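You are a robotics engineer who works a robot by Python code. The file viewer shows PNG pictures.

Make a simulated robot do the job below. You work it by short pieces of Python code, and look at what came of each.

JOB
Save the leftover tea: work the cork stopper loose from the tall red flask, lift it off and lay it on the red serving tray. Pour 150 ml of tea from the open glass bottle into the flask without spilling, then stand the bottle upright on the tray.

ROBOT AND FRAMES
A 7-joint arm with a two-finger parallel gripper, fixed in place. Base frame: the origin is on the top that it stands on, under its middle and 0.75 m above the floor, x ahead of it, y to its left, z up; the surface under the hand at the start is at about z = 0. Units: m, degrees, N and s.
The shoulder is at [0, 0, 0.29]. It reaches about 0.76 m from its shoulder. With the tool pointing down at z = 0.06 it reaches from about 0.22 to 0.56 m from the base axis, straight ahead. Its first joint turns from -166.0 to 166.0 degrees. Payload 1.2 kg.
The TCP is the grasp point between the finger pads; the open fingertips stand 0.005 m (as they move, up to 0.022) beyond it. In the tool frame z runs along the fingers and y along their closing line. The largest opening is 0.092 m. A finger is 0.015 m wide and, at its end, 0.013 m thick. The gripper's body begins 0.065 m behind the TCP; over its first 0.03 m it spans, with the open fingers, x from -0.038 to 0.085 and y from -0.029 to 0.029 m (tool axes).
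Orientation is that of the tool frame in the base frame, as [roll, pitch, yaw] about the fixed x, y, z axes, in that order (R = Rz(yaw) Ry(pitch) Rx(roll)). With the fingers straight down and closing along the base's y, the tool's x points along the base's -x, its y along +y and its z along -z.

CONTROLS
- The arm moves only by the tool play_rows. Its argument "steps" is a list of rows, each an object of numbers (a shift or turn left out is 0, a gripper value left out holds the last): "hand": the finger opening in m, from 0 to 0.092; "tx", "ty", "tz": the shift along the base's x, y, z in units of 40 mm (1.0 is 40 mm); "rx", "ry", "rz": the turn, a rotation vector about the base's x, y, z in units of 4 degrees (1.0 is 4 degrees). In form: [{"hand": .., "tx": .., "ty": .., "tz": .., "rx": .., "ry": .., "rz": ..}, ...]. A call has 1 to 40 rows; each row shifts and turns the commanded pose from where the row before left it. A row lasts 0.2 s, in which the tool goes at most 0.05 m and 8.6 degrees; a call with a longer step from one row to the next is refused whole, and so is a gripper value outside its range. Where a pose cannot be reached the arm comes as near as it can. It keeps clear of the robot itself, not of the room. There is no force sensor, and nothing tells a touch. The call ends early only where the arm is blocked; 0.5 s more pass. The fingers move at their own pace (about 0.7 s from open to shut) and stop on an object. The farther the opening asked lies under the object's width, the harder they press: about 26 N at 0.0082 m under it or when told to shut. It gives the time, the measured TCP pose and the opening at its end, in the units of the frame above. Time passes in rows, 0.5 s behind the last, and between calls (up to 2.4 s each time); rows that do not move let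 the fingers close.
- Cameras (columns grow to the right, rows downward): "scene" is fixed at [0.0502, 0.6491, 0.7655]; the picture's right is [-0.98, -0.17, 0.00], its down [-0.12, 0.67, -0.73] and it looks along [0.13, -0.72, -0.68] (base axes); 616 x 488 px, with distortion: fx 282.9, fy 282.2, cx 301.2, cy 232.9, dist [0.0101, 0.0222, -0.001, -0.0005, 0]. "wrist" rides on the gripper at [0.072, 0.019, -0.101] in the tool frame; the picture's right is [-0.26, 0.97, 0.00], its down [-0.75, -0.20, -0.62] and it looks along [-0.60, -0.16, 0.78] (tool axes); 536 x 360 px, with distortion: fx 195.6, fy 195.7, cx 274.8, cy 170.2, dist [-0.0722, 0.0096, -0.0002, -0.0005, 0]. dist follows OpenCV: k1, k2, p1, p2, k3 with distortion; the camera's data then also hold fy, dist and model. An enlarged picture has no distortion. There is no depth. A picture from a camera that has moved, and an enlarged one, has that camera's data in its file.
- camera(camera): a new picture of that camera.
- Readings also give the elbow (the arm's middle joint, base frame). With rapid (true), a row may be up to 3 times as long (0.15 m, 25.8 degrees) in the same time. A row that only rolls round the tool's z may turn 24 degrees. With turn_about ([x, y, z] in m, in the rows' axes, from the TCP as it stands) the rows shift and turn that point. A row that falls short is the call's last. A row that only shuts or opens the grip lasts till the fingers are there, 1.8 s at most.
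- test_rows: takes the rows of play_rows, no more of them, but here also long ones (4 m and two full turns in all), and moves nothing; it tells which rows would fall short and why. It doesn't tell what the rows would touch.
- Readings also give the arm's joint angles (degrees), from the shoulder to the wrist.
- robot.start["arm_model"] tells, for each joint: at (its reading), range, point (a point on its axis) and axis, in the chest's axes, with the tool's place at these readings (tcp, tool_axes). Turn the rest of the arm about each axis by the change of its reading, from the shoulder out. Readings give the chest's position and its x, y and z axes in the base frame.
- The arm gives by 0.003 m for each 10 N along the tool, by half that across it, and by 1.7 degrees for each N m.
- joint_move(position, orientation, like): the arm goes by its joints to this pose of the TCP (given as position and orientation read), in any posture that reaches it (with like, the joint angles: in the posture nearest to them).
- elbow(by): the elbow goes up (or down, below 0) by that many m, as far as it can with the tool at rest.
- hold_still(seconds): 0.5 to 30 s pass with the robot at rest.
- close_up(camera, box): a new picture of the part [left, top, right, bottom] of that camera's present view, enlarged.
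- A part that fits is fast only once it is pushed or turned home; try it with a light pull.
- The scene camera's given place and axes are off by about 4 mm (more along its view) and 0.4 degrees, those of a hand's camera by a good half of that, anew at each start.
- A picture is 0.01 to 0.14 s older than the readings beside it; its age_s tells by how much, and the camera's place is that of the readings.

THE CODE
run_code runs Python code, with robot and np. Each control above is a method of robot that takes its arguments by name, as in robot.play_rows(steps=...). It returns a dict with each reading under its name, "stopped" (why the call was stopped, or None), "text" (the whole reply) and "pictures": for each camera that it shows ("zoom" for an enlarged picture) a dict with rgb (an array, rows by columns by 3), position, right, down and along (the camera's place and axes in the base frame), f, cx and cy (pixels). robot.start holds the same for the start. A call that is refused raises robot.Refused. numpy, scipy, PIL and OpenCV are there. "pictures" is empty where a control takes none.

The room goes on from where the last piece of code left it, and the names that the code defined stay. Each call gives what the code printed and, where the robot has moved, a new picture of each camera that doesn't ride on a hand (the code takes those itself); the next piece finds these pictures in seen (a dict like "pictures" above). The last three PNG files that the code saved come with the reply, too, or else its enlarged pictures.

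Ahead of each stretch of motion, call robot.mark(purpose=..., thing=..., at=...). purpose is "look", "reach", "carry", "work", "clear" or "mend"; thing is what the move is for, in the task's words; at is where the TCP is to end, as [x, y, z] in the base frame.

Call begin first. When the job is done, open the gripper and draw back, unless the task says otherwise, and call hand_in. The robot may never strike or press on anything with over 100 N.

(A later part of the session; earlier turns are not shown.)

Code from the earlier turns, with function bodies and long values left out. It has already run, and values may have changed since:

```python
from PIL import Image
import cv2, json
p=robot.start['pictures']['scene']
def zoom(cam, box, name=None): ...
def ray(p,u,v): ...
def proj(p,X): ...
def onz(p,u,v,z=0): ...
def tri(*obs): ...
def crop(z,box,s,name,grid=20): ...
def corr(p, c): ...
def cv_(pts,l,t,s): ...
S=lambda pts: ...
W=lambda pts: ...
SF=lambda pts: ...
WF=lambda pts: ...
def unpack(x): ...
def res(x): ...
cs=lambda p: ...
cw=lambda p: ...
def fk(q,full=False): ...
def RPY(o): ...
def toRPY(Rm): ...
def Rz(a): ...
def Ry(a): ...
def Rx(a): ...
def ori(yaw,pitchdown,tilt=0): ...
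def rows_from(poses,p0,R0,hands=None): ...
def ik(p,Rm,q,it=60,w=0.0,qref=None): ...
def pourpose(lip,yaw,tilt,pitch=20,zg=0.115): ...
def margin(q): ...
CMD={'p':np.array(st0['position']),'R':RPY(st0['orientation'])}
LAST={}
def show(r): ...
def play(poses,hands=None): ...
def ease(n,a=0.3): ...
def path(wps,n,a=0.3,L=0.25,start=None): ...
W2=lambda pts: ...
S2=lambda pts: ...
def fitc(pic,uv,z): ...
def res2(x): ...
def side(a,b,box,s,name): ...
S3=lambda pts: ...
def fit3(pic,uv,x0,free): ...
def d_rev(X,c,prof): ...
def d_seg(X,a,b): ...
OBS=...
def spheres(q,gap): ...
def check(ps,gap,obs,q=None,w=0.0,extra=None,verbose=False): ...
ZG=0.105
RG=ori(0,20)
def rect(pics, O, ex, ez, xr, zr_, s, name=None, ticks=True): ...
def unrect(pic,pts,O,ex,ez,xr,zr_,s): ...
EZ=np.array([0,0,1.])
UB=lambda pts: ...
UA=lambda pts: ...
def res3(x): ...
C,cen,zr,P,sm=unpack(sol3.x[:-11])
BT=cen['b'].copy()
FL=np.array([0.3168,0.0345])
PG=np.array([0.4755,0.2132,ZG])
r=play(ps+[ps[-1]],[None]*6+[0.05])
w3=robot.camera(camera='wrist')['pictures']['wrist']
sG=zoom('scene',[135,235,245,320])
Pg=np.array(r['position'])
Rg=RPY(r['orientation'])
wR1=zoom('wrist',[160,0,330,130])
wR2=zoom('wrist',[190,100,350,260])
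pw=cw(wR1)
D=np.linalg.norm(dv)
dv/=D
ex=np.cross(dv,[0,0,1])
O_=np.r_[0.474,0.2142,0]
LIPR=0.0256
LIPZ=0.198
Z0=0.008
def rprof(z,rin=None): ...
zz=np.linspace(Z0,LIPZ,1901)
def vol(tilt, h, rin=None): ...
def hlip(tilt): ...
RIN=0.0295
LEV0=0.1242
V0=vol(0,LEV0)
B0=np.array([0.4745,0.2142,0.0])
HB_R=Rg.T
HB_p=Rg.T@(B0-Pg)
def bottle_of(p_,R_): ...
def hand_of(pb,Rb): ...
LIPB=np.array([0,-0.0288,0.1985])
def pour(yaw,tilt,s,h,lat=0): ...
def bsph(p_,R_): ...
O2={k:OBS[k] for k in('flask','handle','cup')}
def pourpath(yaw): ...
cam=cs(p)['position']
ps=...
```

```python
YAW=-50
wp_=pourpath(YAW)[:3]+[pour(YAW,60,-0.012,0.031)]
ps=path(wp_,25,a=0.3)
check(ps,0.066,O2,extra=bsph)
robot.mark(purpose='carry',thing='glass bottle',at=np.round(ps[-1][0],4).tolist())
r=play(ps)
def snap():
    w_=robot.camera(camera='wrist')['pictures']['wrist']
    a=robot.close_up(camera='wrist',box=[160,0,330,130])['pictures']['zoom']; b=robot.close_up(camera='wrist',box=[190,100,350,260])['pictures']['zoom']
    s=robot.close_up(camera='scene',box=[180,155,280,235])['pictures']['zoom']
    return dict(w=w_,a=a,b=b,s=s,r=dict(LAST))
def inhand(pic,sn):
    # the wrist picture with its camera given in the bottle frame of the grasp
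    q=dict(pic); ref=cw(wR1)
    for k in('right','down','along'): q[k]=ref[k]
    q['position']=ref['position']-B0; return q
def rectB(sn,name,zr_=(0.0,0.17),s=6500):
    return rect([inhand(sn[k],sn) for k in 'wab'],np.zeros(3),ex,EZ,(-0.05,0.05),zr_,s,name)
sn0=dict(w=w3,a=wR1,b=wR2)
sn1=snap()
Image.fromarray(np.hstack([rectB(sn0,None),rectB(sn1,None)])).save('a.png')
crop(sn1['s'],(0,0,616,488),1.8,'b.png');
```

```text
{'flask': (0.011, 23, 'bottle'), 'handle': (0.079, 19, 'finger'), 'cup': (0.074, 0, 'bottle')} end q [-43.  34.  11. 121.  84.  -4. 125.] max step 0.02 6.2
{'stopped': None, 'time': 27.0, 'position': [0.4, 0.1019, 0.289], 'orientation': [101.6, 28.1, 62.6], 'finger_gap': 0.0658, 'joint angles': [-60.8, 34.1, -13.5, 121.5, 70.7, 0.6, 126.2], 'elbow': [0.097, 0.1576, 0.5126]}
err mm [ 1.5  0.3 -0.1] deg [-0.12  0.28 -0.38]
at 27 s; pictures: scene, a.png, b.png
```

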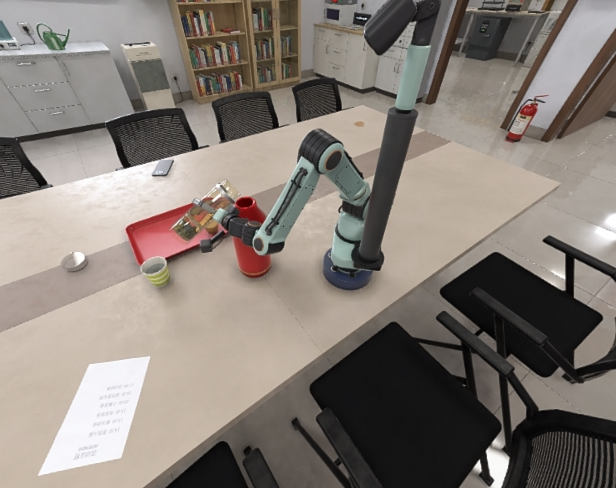

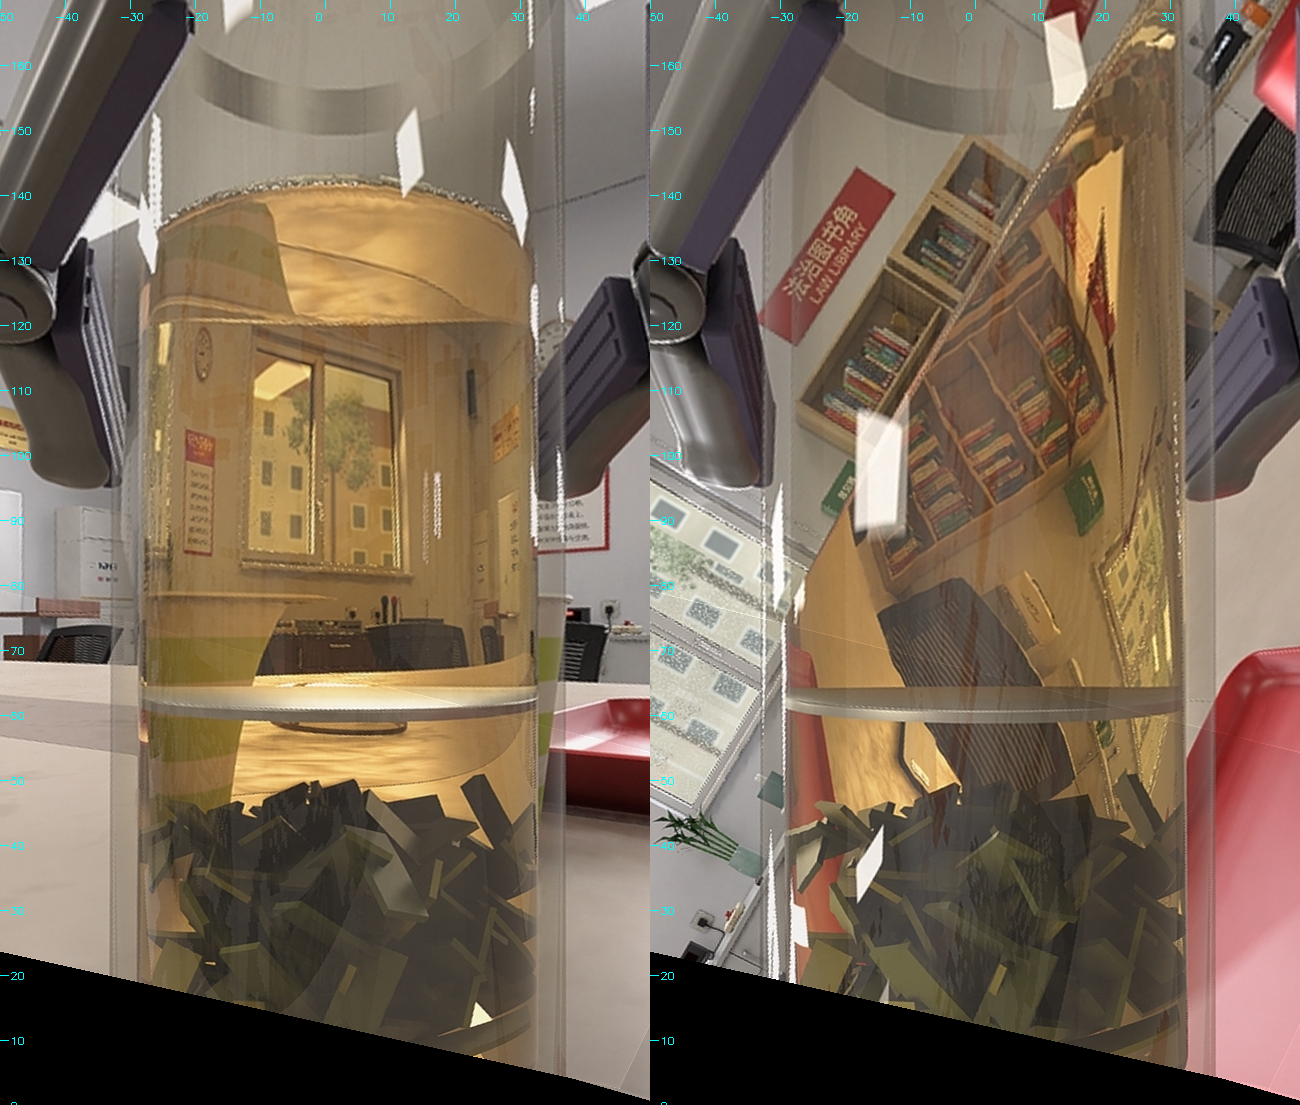

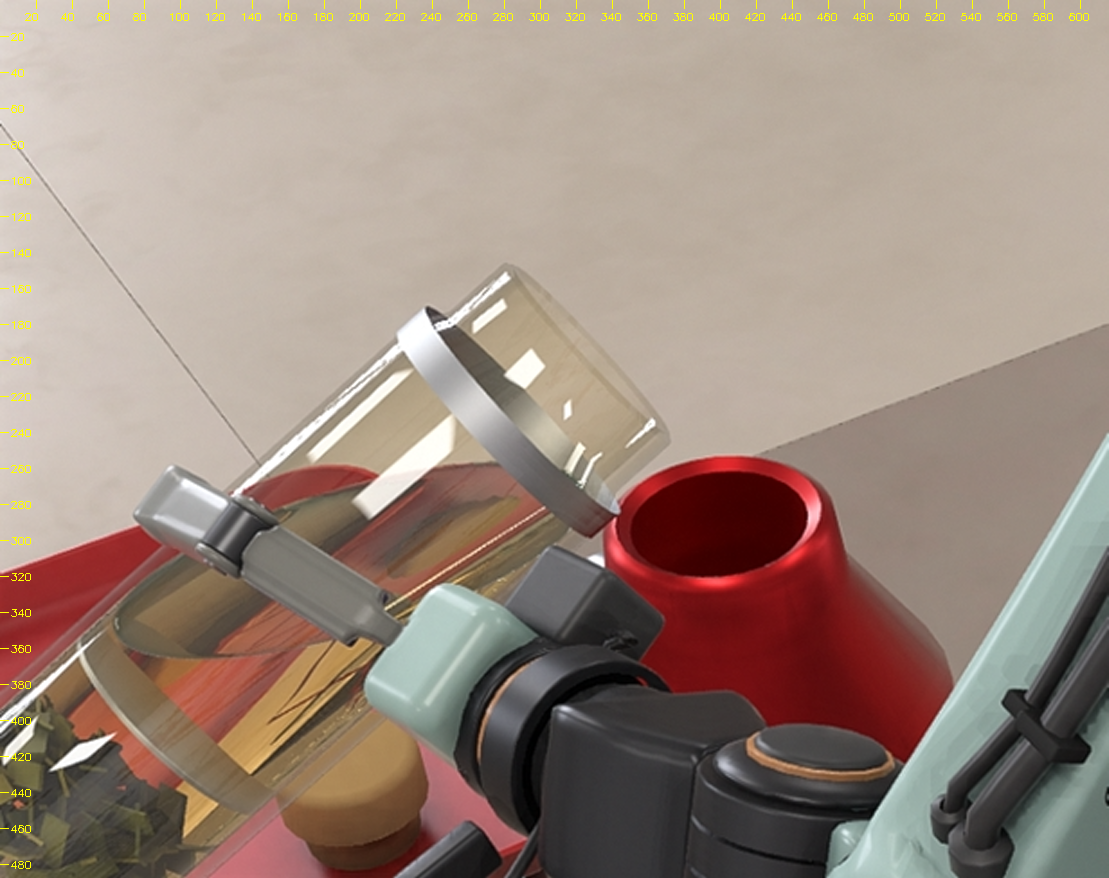

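```python
from scipy.optimize import brentq
def bpose(sn):
    return bottle_of(np.array(sn['r']['position']),RPY(sn['r']['orientation']))
def circle(z,rad,n=120): a=np.linspace(0,2*np.pi,n); return np.c_[rad*np.cos(a),rad*np.sin(a),np.full(n,z)]
def surf(Rb,V):
    n=Rb.T@EZ; tilt=np.degrees(np.arccos(n[2])); h=brentq(lambda h:vol(tilt,h)-V,-0.05,0.2)
    zs=np.linspace(Z0,LIPZ,400); rr=rprof(zs); nn=np.hypot(n[0],n[1]); u=n[:2]/nn; v=np.array([-u[1],u[0]])
    s=(h-zs*n[2])/nn; ok=abs(s)<rr; t=np.sqrt(rr[ok]**2-s[ok]**2)
    return np.vstack([np.c_[np.outer(s[ok],u)+sg_*np.outer(t,v),zs[ok]] for sg_ in(1,-1)]),tilt,h
def draw(im,uv,col,s=1.8,step=1):
    for u,v in uv[::step]: cv2.circle(im,(int(round(((u+0.5)*s-0.5))),int(round((v+0.5)*s-0.5))),1,col,-1)
def overS(sn,Vs,name):
    pb,Rb=bpose(sn); q=cs(sn['s']); im=crop(sn['s'],(0,0,616,488),1.8,name)
    for z,rad in[(0.1985,0.0288),(0.1775,0.0337),(0.169,0.0337),(0.063,0.0295)]: draw(im,proj(q,pb+circle(z,rad,40)@Rb.T),(0,255,255))
    draw(im,proj(q,circle(0.2785,0.0262,40)+np.r_[FL,0]),(0,255,0))
    for V,col in zip(Vs,[(0,0,255),(255,255,255),(255,0,255)]):
        X,tilt,h=surf(Rb,V); draw(im,proj(q,pb+X@Rb.T),col,step=8)
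    lip=pb+Rb@LIPB; print('tilt',round(tilt,2),'lip rel',np.round(Rz(YAW).T@(lip-np.r_[FL,0.279]),4))
    draw(im,proj(q,np.linspace(lip,[lip[0],lip[1],0.279],8)),(255,255,0))
    Image.fromarray(im).save(name)
CAMB=inhand(wR1,None)['position']
def toRect(X,zr_=(0.0,0.17),s=6500):
    t=(0-CAMB@dv)/((X-CAMB)@dv); Y=CAMB+(X-CAMB)*t[:,None]
    return np.c_[(Y@ex+0.05)*s,(zr_[1]-Y[:,2])*s]
OFF=np.array([0,-0.0020,-0.0004])
def overW(sn,Vs,name):
    pb,Rb=bpose(sn); im=rectB(sn,None)
    for V,col in zip(Vs,[(0,0,255),(255,255,255),(255,0,255)]):
        X,tilt,h=surf(Rb,V); X=X[(X@dv)<0.005]
        for u,v in toRect(X+OFF)[::8]: cv2.circle(im,(int(round(u)),int(round(v))),1,col,-1)
    if name: Image.fromarray(im).save(name)
    return im
overS(sn1,[V0],'b.png')
im=overW(sn1,[V0,V0-15,V0+15],None); Image.fromarray(cv2.resize(im[:760],None,fx=1.5,fy=1.5,interpolation=cv2.INTER_CUBIC)).save('a.png')
```

```text
tilt 59.71 lip rel [0.0002 0.0134 0.0313]
at 27 s; pictures: b.png, a.png
```

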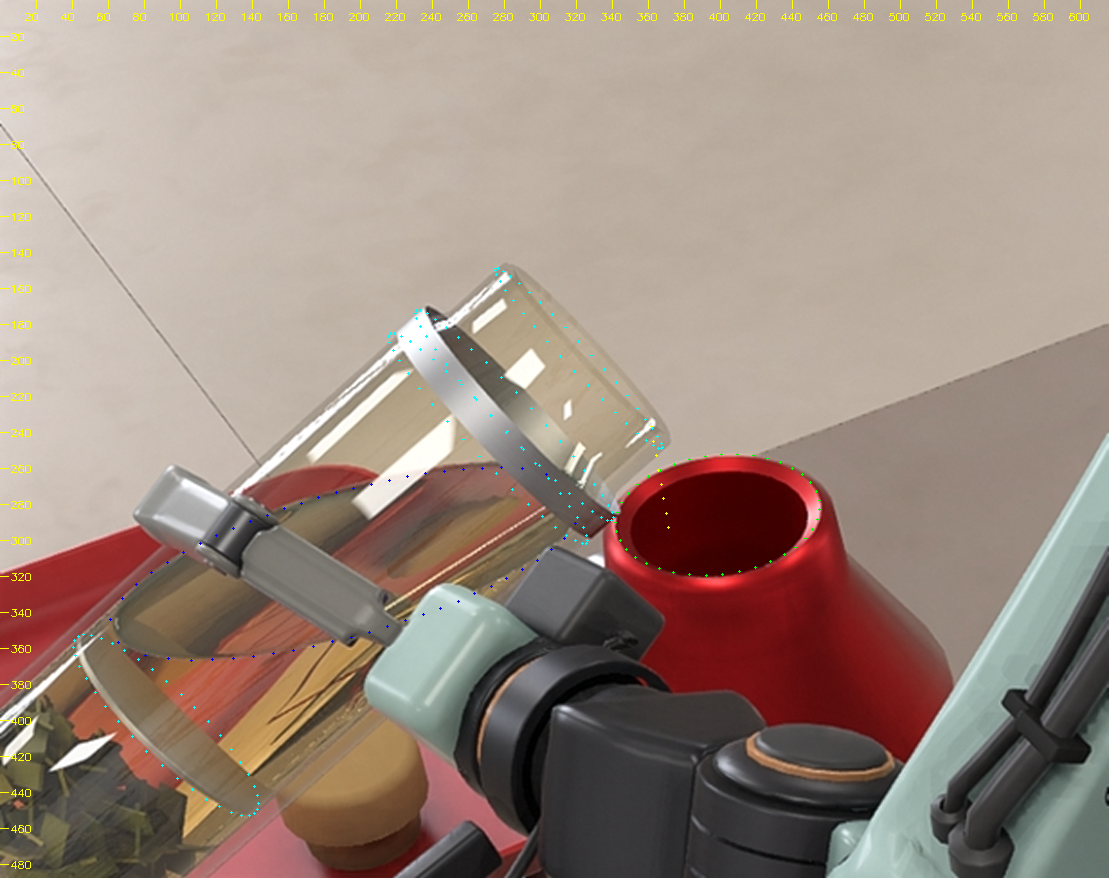

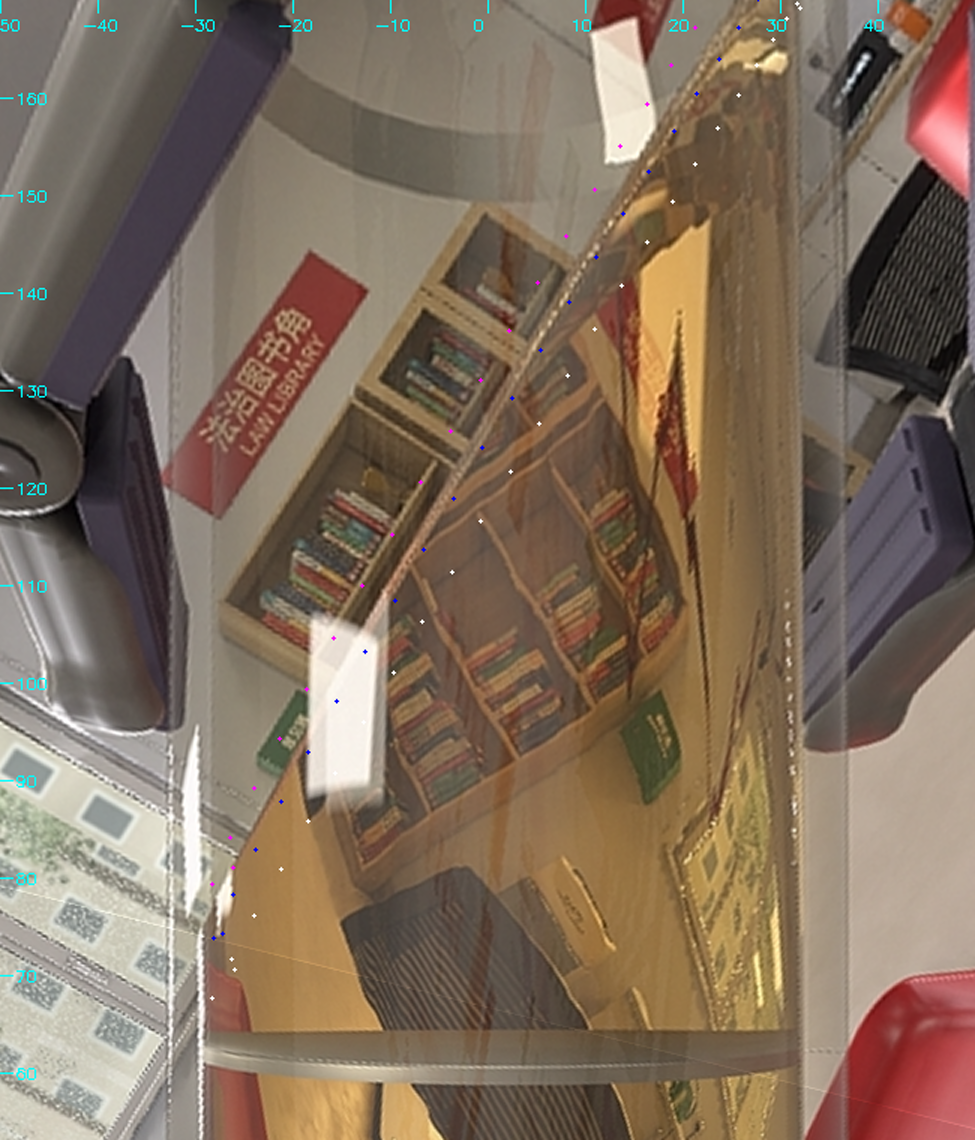

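```python
def ptilt(t):
    s=np.interp(t,[60,66,70,85],[-0.012,-0.009,-0.008,-0.008]); h=np.interp(t,[60,66,70,75,81,85],[0.031,0.026,0.0232,0.020,0.017,0.016])
    return pour(YAW,t,s,h)
inc=np.r_[0.4,1.0,1.5,1.7,1.6,1.3,1.0,0.75,0.55,0.45,0.4,np.full(11,0.33),0.22]
tl=60+np.cumsum(inc); print(tl[-1],len(tl))
ps=[ptilt(t) for t in tl]; TILT=tl[-1]
check(ps,0.066,O2,extra=bsph)
robot.mark(purpose='work',thing='tea from the glass bottle into the flask',at=np.round(ps[-1][0],4).tolist())
r=play(ps)
sn2=snap()
overS(sn2,[V0-30],'b.png')
overW(sn2,[V0-30,V0-45,V0-15],'a.png');
```

```text
74.5 23
{'flask': (0.008, 22, 'bottle'), 'handle': (0.083, 0, 'finger'), 'cup': (0.167, 0, 'bottle')} end q [-62.  34. -14. 124.  74.  -4. 143.] max step 0.001 1.7
{'stopped': None, 'time': 31.7, 'position': [0.3977, 0.0996, 0.3029], 'orientation': [95.7, 14.6, 61.0], 'finger_gap': 0.0658, 'joint angles': [-65.0, 34.6, -18.3, 124.4, 71.8, -3.1, 142.9], 'elbow': [0.0888, 0.1673, 0.5143]}
err mm [ 0.6 -0.9  0.3] deg [-0.14  0.17  0.2 ]
tilt 74.28 lip rel [0.0014 0.0078 0.021 ]
at 32 s; pictures: scene, b.png, a.png
```

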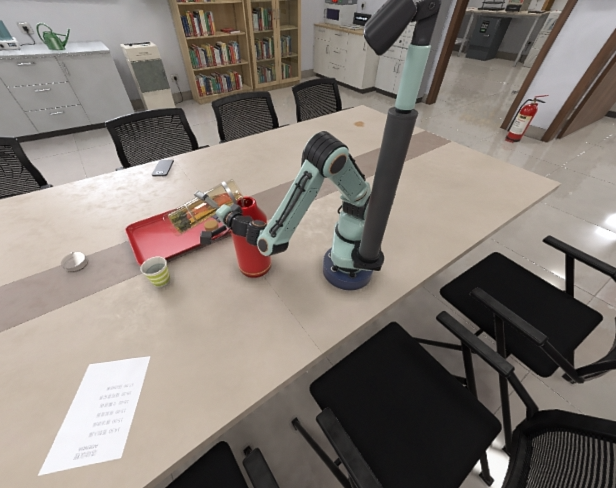

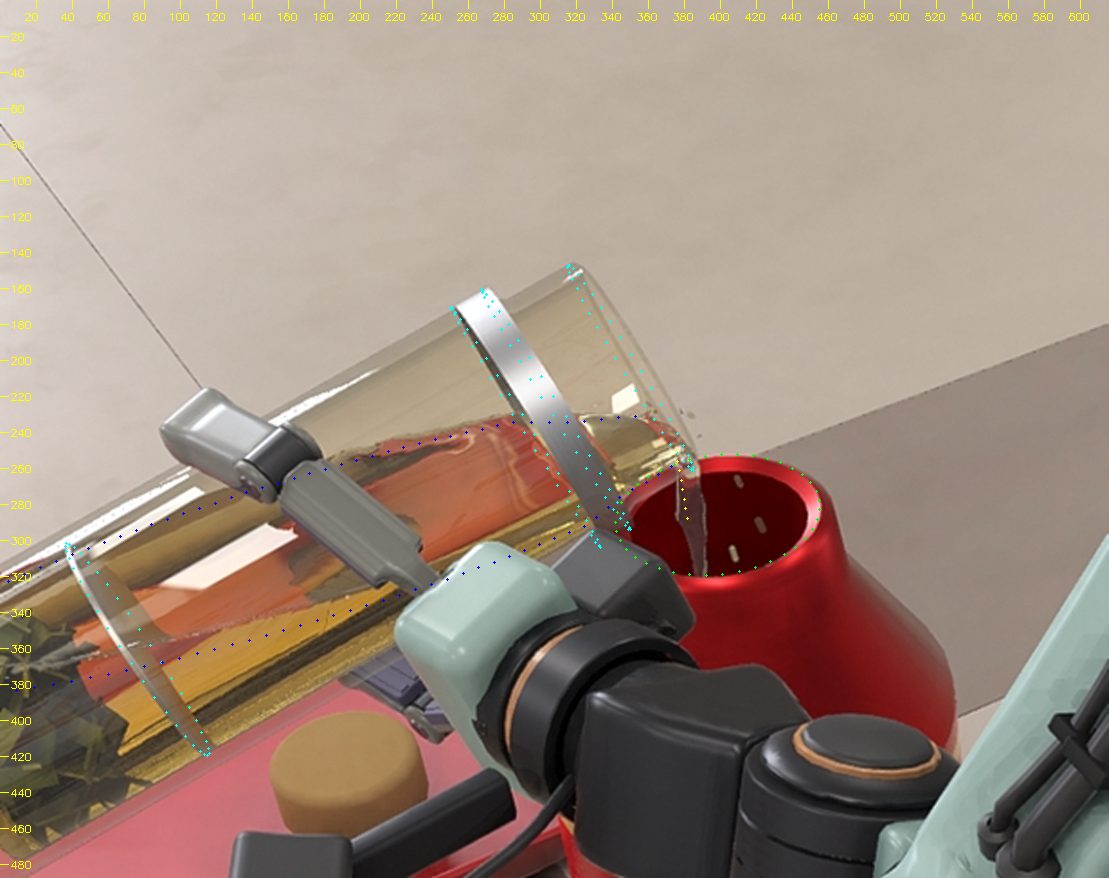

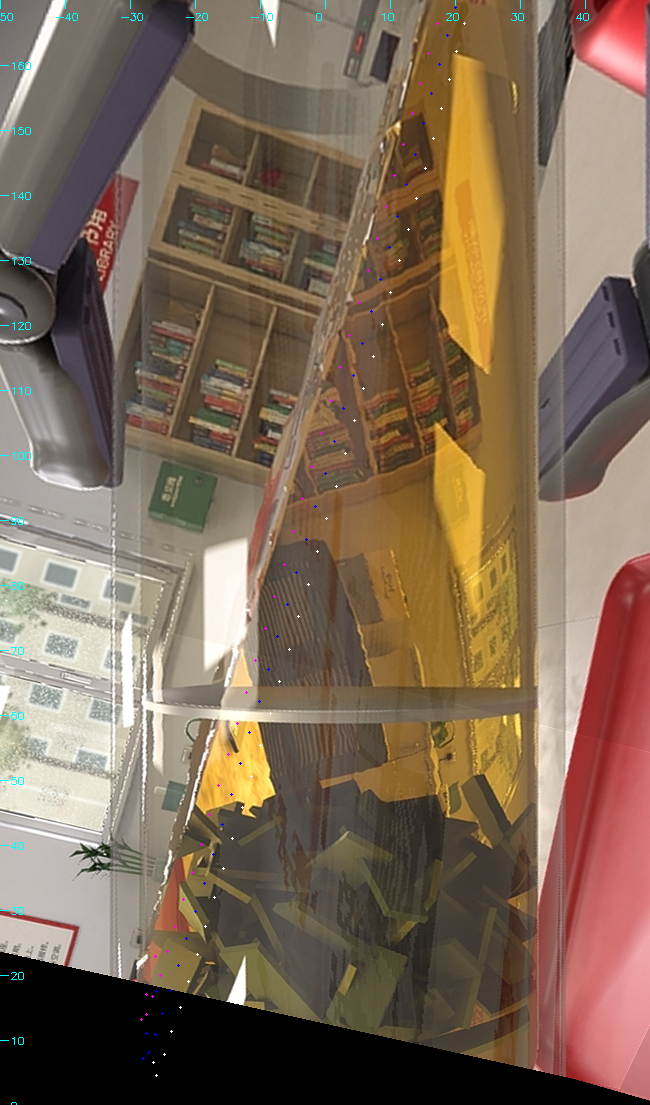

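```python
def gauge(sn,name,pours=range(0,200,20),zr_=(0.02,0.16),s=8000):
    pb,Rb=bpose(sn); im=rect([inhand(sn[k],sn) for k in 'wab'],np.zeros(3),ex,EZ,(-0.05,0.05),zr_,s,None)
    for i,dV in enumerate(pours):
        X,tilt,h=surf(Rb,V0-dV); X=X[(X@dv)<0.0]
        uv=toRect(X+OFF,zr_,s); col=[(0,0,255),(255,0,255),(0,255,0)][i%3]
        for u,v in uv[::6]: cv2.circle(im,(int(round(u)),int(round(v))),1,col,-1)
        k=np.argmin(abs(uv[:,1]-(300+22*i))); cv2.putText(im,str(dV),(int(uv[k,0])+3,int(uv[k,1])),0,0.4,col,1)
    if name: Image.fromarray(im).save(name)
    return im
t_=robot.camera(camera='wrist'); print(t_['text'])
sn3=snap()
Image.fromarray(np.hstack([gauge(sn2,None,range(0,61,20)),gauge(sn3,None,range(0,61,20))])).save('a.png')
overS(sn3,[V0-30],'b.png')
```

```text
taken
tilt 74.28 lip rel [0.0014 0.0078 0.021 ]
at 35 s; pictures: a.png, b.png
```

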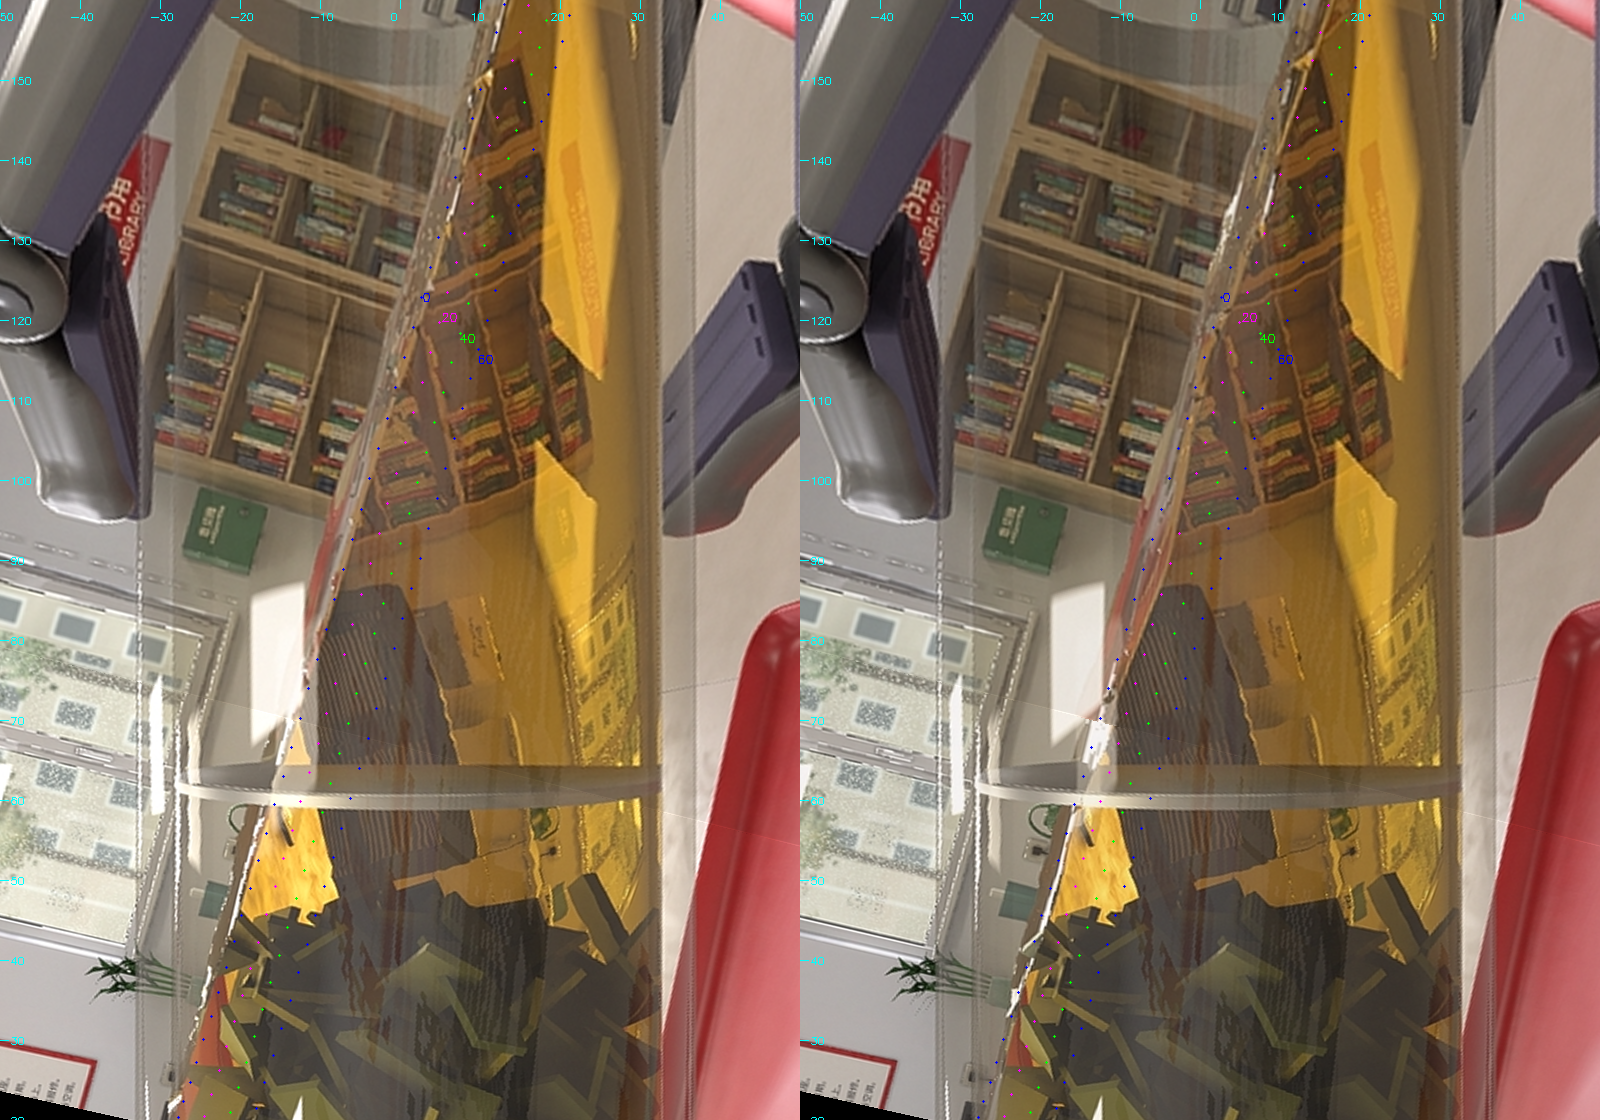

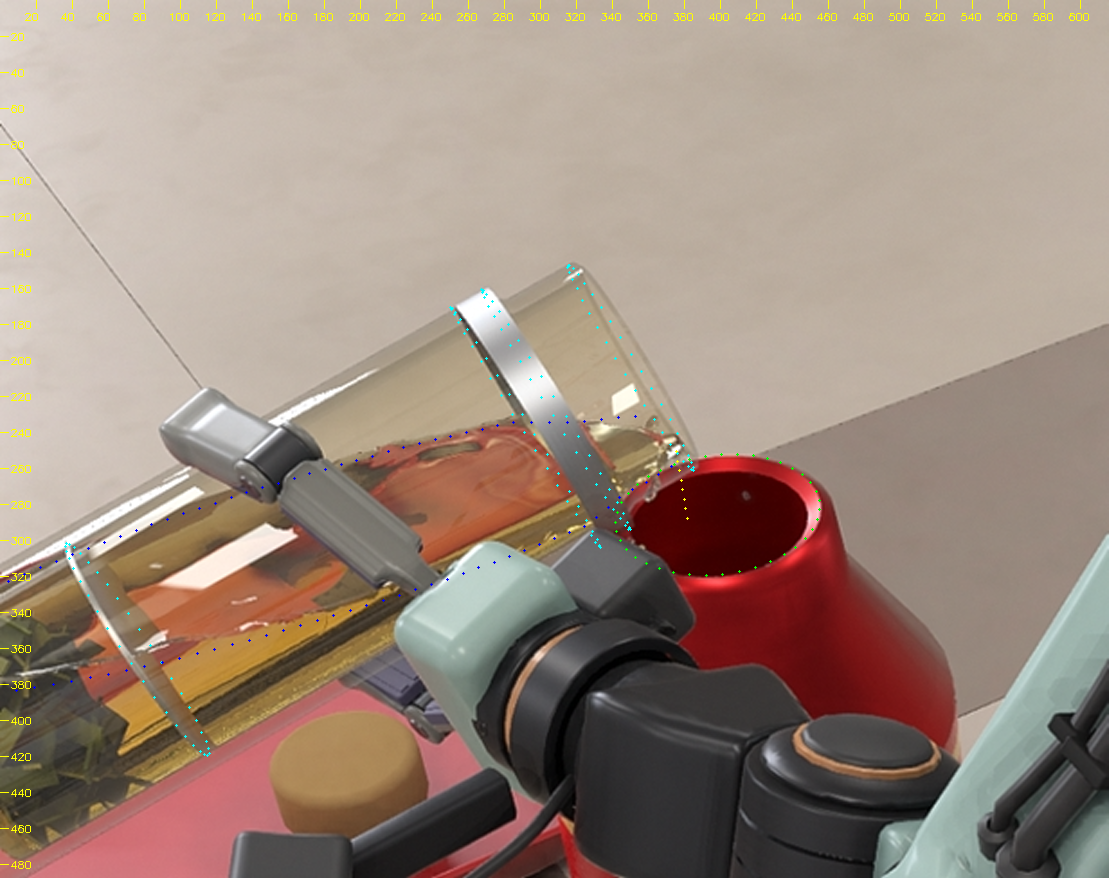

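```python
sn4=snap()
m=robot.close_up(camera='scene',box=[222,180,268,216])['pictures']['zoom']
f_=robot.close_up(camera='scene',box=[185,195,305,295])['pictures']['zoom']
a=crop(sn2['s'],(300,200,480,340),3.2,'a.png'); b=crop(sn3['s'],(300,200,480,340),3.2,'a.png'); c=crop(sn4['s'],(300,200,480,340),3.2,'a.png')
Image.fromarray(np.hstack([a,b,c])).save('a.png')
Image.fromarray(np.hstack([m['rgb'],f_['rgb']])).save('b.png')
Image.fromarray(np.hstack([gauge(sn4,None,range(0,61,20)),cv2.resize(sn4['w']['rgb'],(1667,1120),interpolation=cv2.INTER_CUBIC)[:,600:]])).save('c.png')
```

```text
at 38 s; pictures: a.png, b.png, c.png
```

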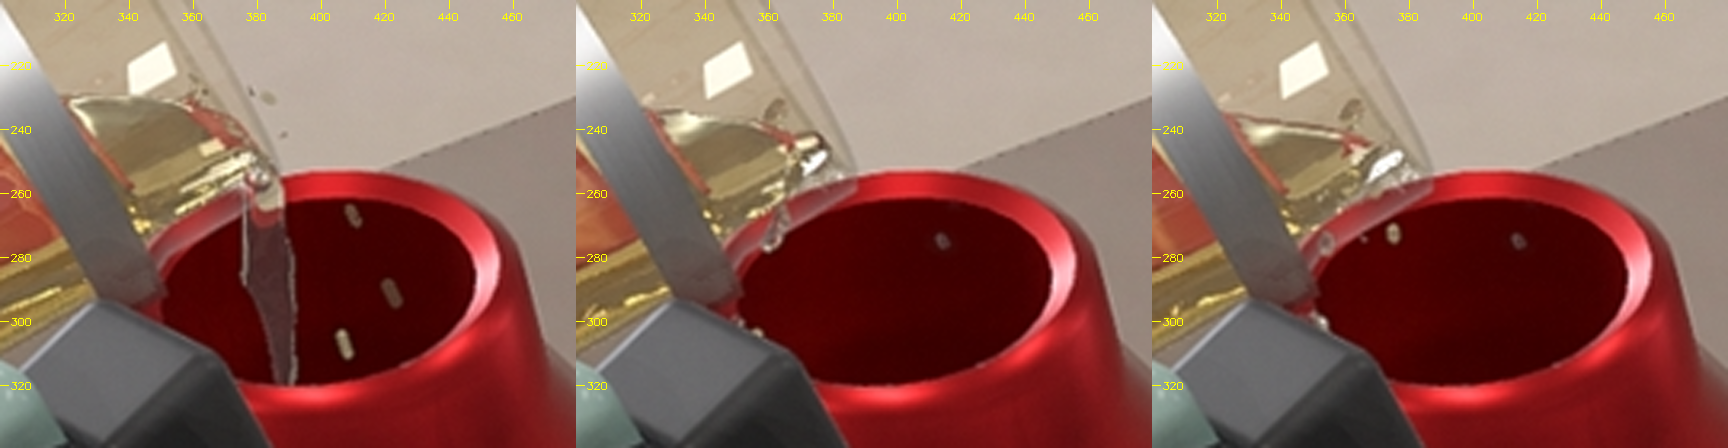

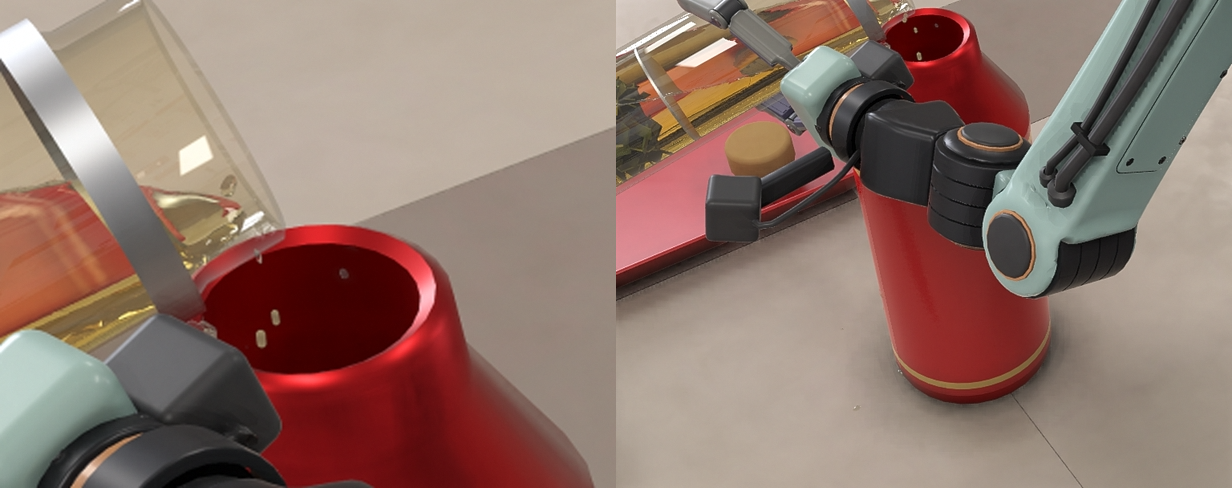

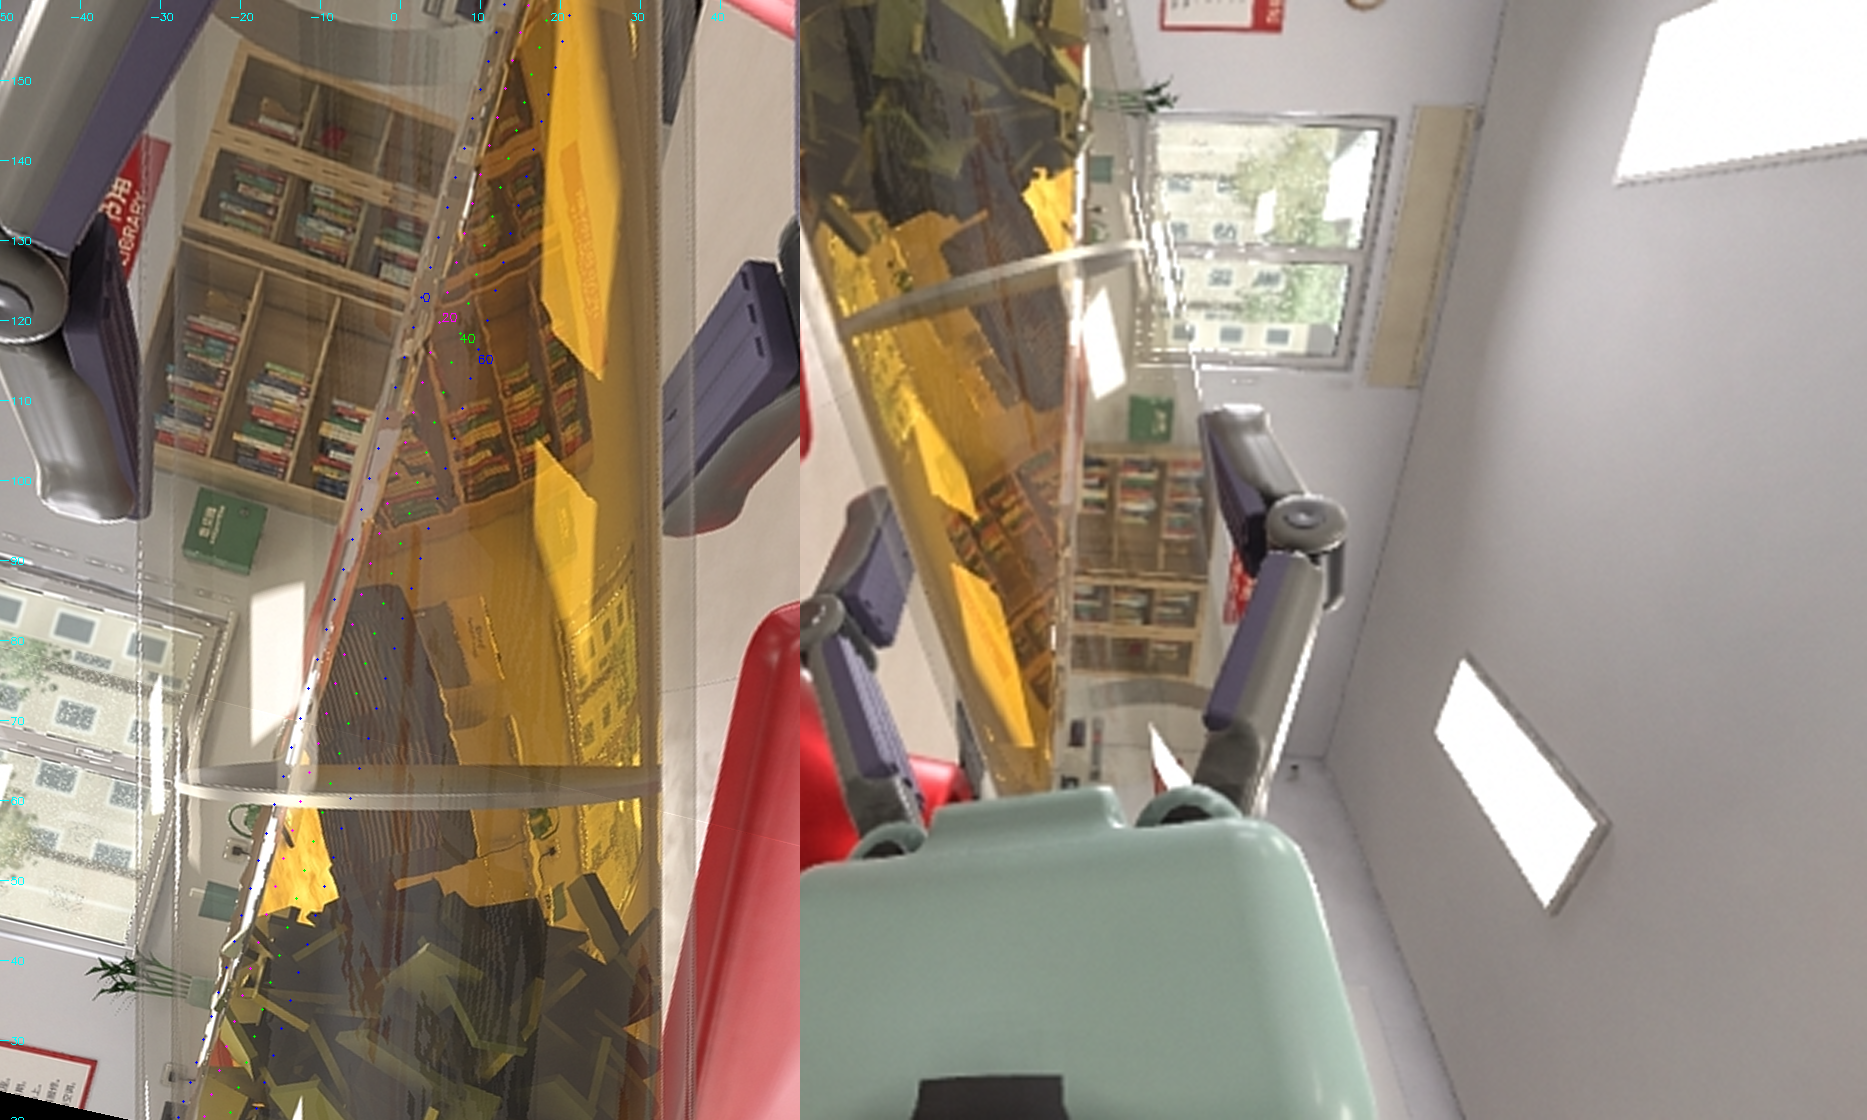

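```python
for t in (74.28,81,81.5,82,82.5,83): print(t,[round(V0-vol(t,hlip(t)+d),1) for d in (0.0035,0.004,0.0045,0.005,0.006)])
inc=np.r_[0.12,0.28,0.4,0.42,0.38,0.34,np.full(17,0.3),0.16]
tl=TILT+np.cumsum(inc); print(tl[-1],len(tl))
ss=np.interp(np.arange(len(tl)),[0,1,2,3,30],[-0.0068,-0.0045,-0.0027,-0.002,-0.002])
hh=np.interp(tl,[74.5,75.5,82,84],[0.0205,0.0207,0.0175,0.017])
ps=[pour(YAW,t,s,h) for t,s,h in zip(tl,ss,hh)]; TILT=tl[-1]
check(ps,0.066,O2,extra=bsph)
robot.mark(purpose='work',thing='tea from the glass bottle into the flask',at=np.round(ps[-1][0],4).tolist())
r=play(ps)
s5=robot.close_up(camera='scene',box=[222,180,268,216])['pictures']['zoom']
sn5=snap()
r=robot.hold_still(seconds=1.0)
sn6=snap()
Image.fromarray(np.hstack([gauge(sn5,None,range(110,171,20)),gauge(sn6,None,range(110,171,20))])).save('a.png')
overS(sn6,[V0-140],'b.png')
Image.fromarray(np.hstack([s5['rgb'],crop(sn5['s'],(280,180,480,340),3.05,'c.png')])).save('c.png')
```

```text
74.28 [np.float64(18.1), np.float64(13.6), np.float64(9.1), np.float64(4.7), np.float64(-4.1)]
81 [np.float64(135.4), np.float64(130.4), np.float64(125.2), np.float64(120.1), np.float64(109.7)]
81.5 [np.float64(144.6), np.float64(139.6), np.float64(134.5), np.float64(129.3), np.float64(119.0)]
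82 [np.float64(153.8), np.float64(148.7), np.float64(143.7), np.float64(138.6), np.float64(128.2)]
82.5 [np.float64(162.9), np.float64(157.9), np.float64(152.8), np.float64(147.8), np.float64(137.5)]
83 [np.float64(171.9), np.float64(167.0), np.float64(161.9), np.float64(156.9), np.float64(146.7)]
81.7 24
{'flask': (0.007, 2, 'bottle'), 'handle': (0.089, 23, 'bottle'), 'cup': (0.191, 0, 'bottle')} end q [-66.  34. -19. 126.  74.  -4. 152.] max step 0.002 0.4
{'stopped': None, 'time': 43.3, 'position': [0.3934, 0.0951, 0.3123], 'orientation': [93.3, 7.8, 60.6], 'finger_gap': 0.0658, 'joint angles': [-67.4, 34.0, -20.9, 126.6, 72.6, -4.3, 151.0], 'elbow': [0.0828, 0.1669, 0.5163]}
err mm [ 1.7 -0.8  0.4] deg [-0.    0.29  0.28]
tilt 81.48 lip rel [0.0021 0.0028 0.0184]
at 45 s; pictures: scene, a.png, b.png, c.png
```

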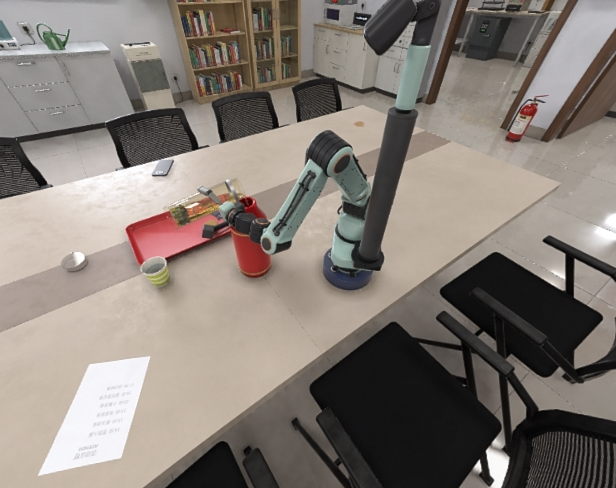

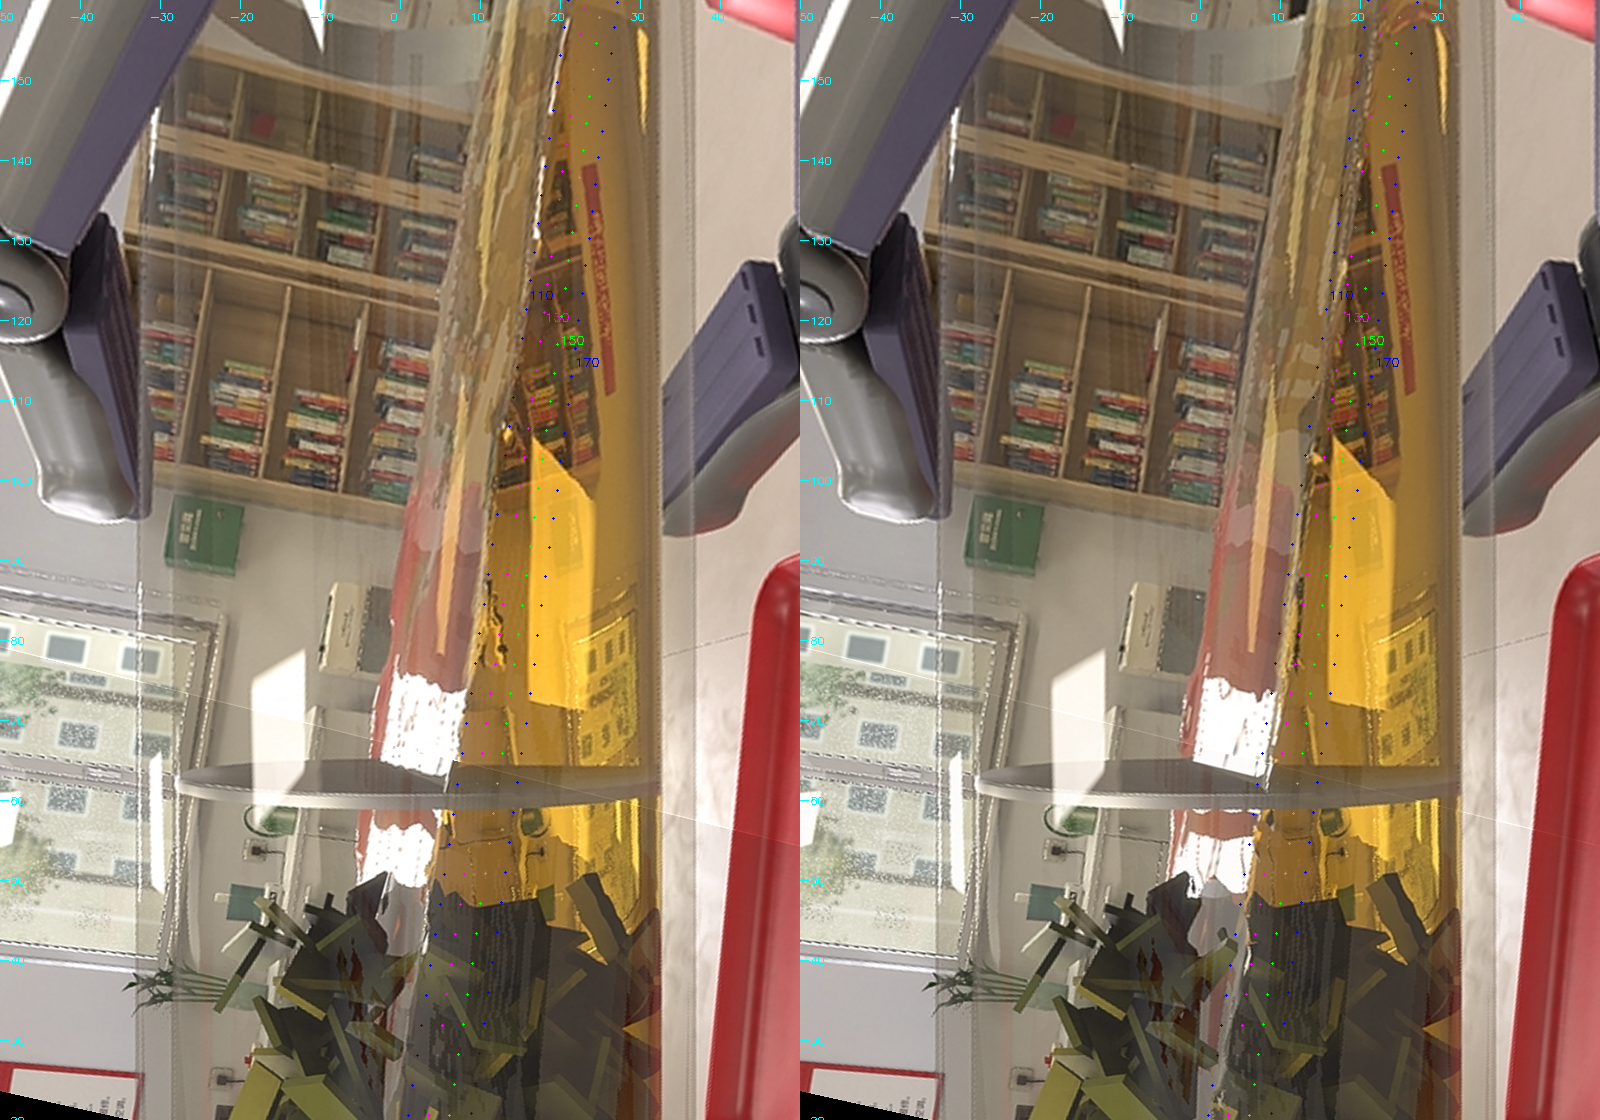

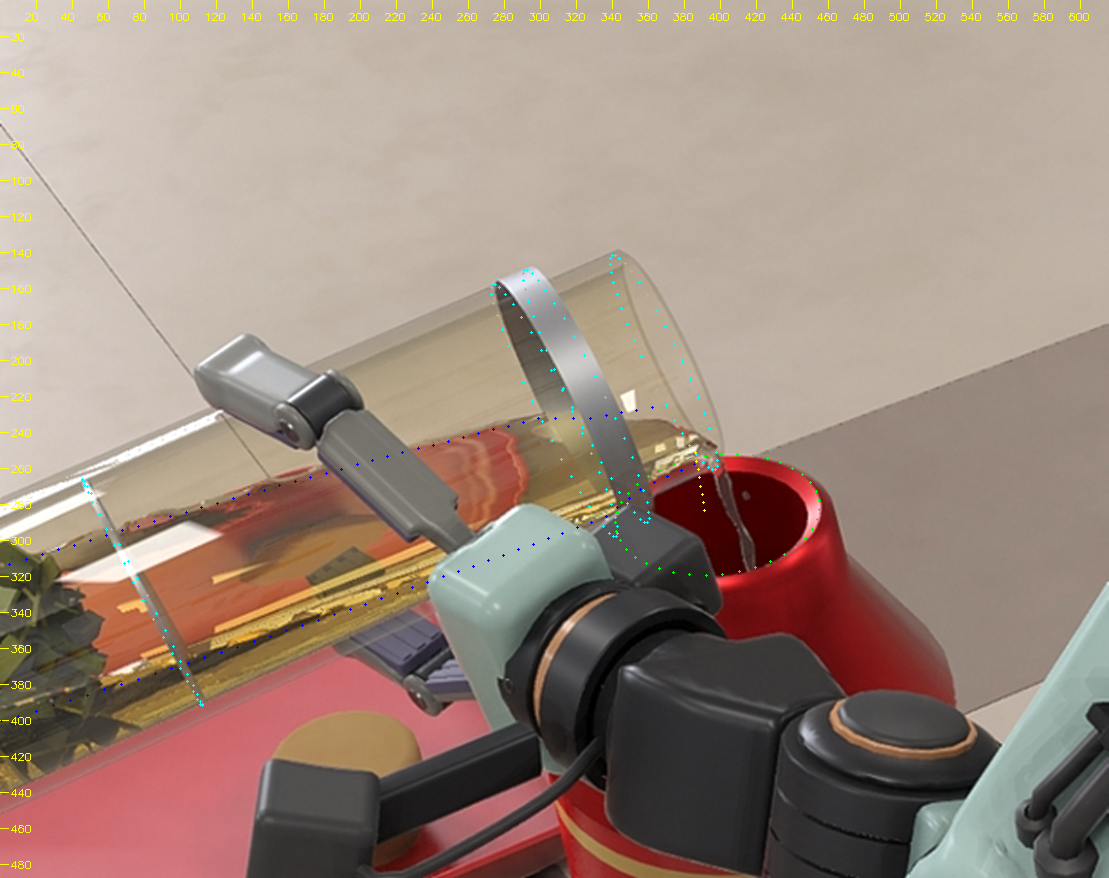

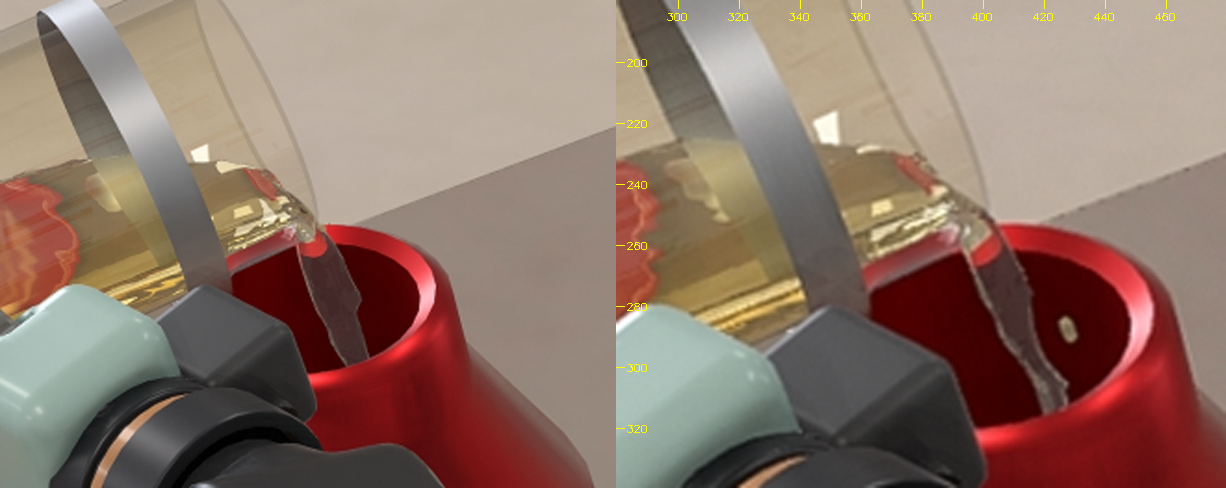

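```python
sn7=snap()
tl=TILT+np.array([0.2,0.55,0.8])
ps=[pour(YAW,t,-0.002,0.0175) for t in tl]; TILT=tl[-1]
robot.mark(purpose='work',thing='tea from the glass bottle into the flask',at=np.round(ps[-1][0],4).tolist())
r=play(ps+[ps[-1]]*7)
sn8=snap()
def gz(sn,pours): return gauge(sn,None,pours,zr_=(0.04,0.125),s=13000)[:,560:1060]
Image.fromarray(np.hstack([gz(sn6,range(110,171,20)),gz(sn7,range(110,171,20)),gz(sn8,range(110,171,20))])).save('a.png')
overS(sn8,[V0-150],'b.png')
```

```text
{'stopped': None, 'time': 50.1, 'position': [0.3923, 0.0966, 0.3127], 'orientation': [92.9, 7.2, 60.5], 'finger_gap': 0.0658, 'joint angles': [-67.4, 34.1, -20.9, 126.6, 72.8, -4.5, 151.9], 'elbow': [0.0828, 0.1669, 0.5163]}
err mm [ 0.8  0.9 -0.4] deg [-0.19  0.26  0.23]
tilt 82.18 lip rel [0.0002 0.0031 0.0176]
at 51 s; pictures: scene, a.png, b.png
```

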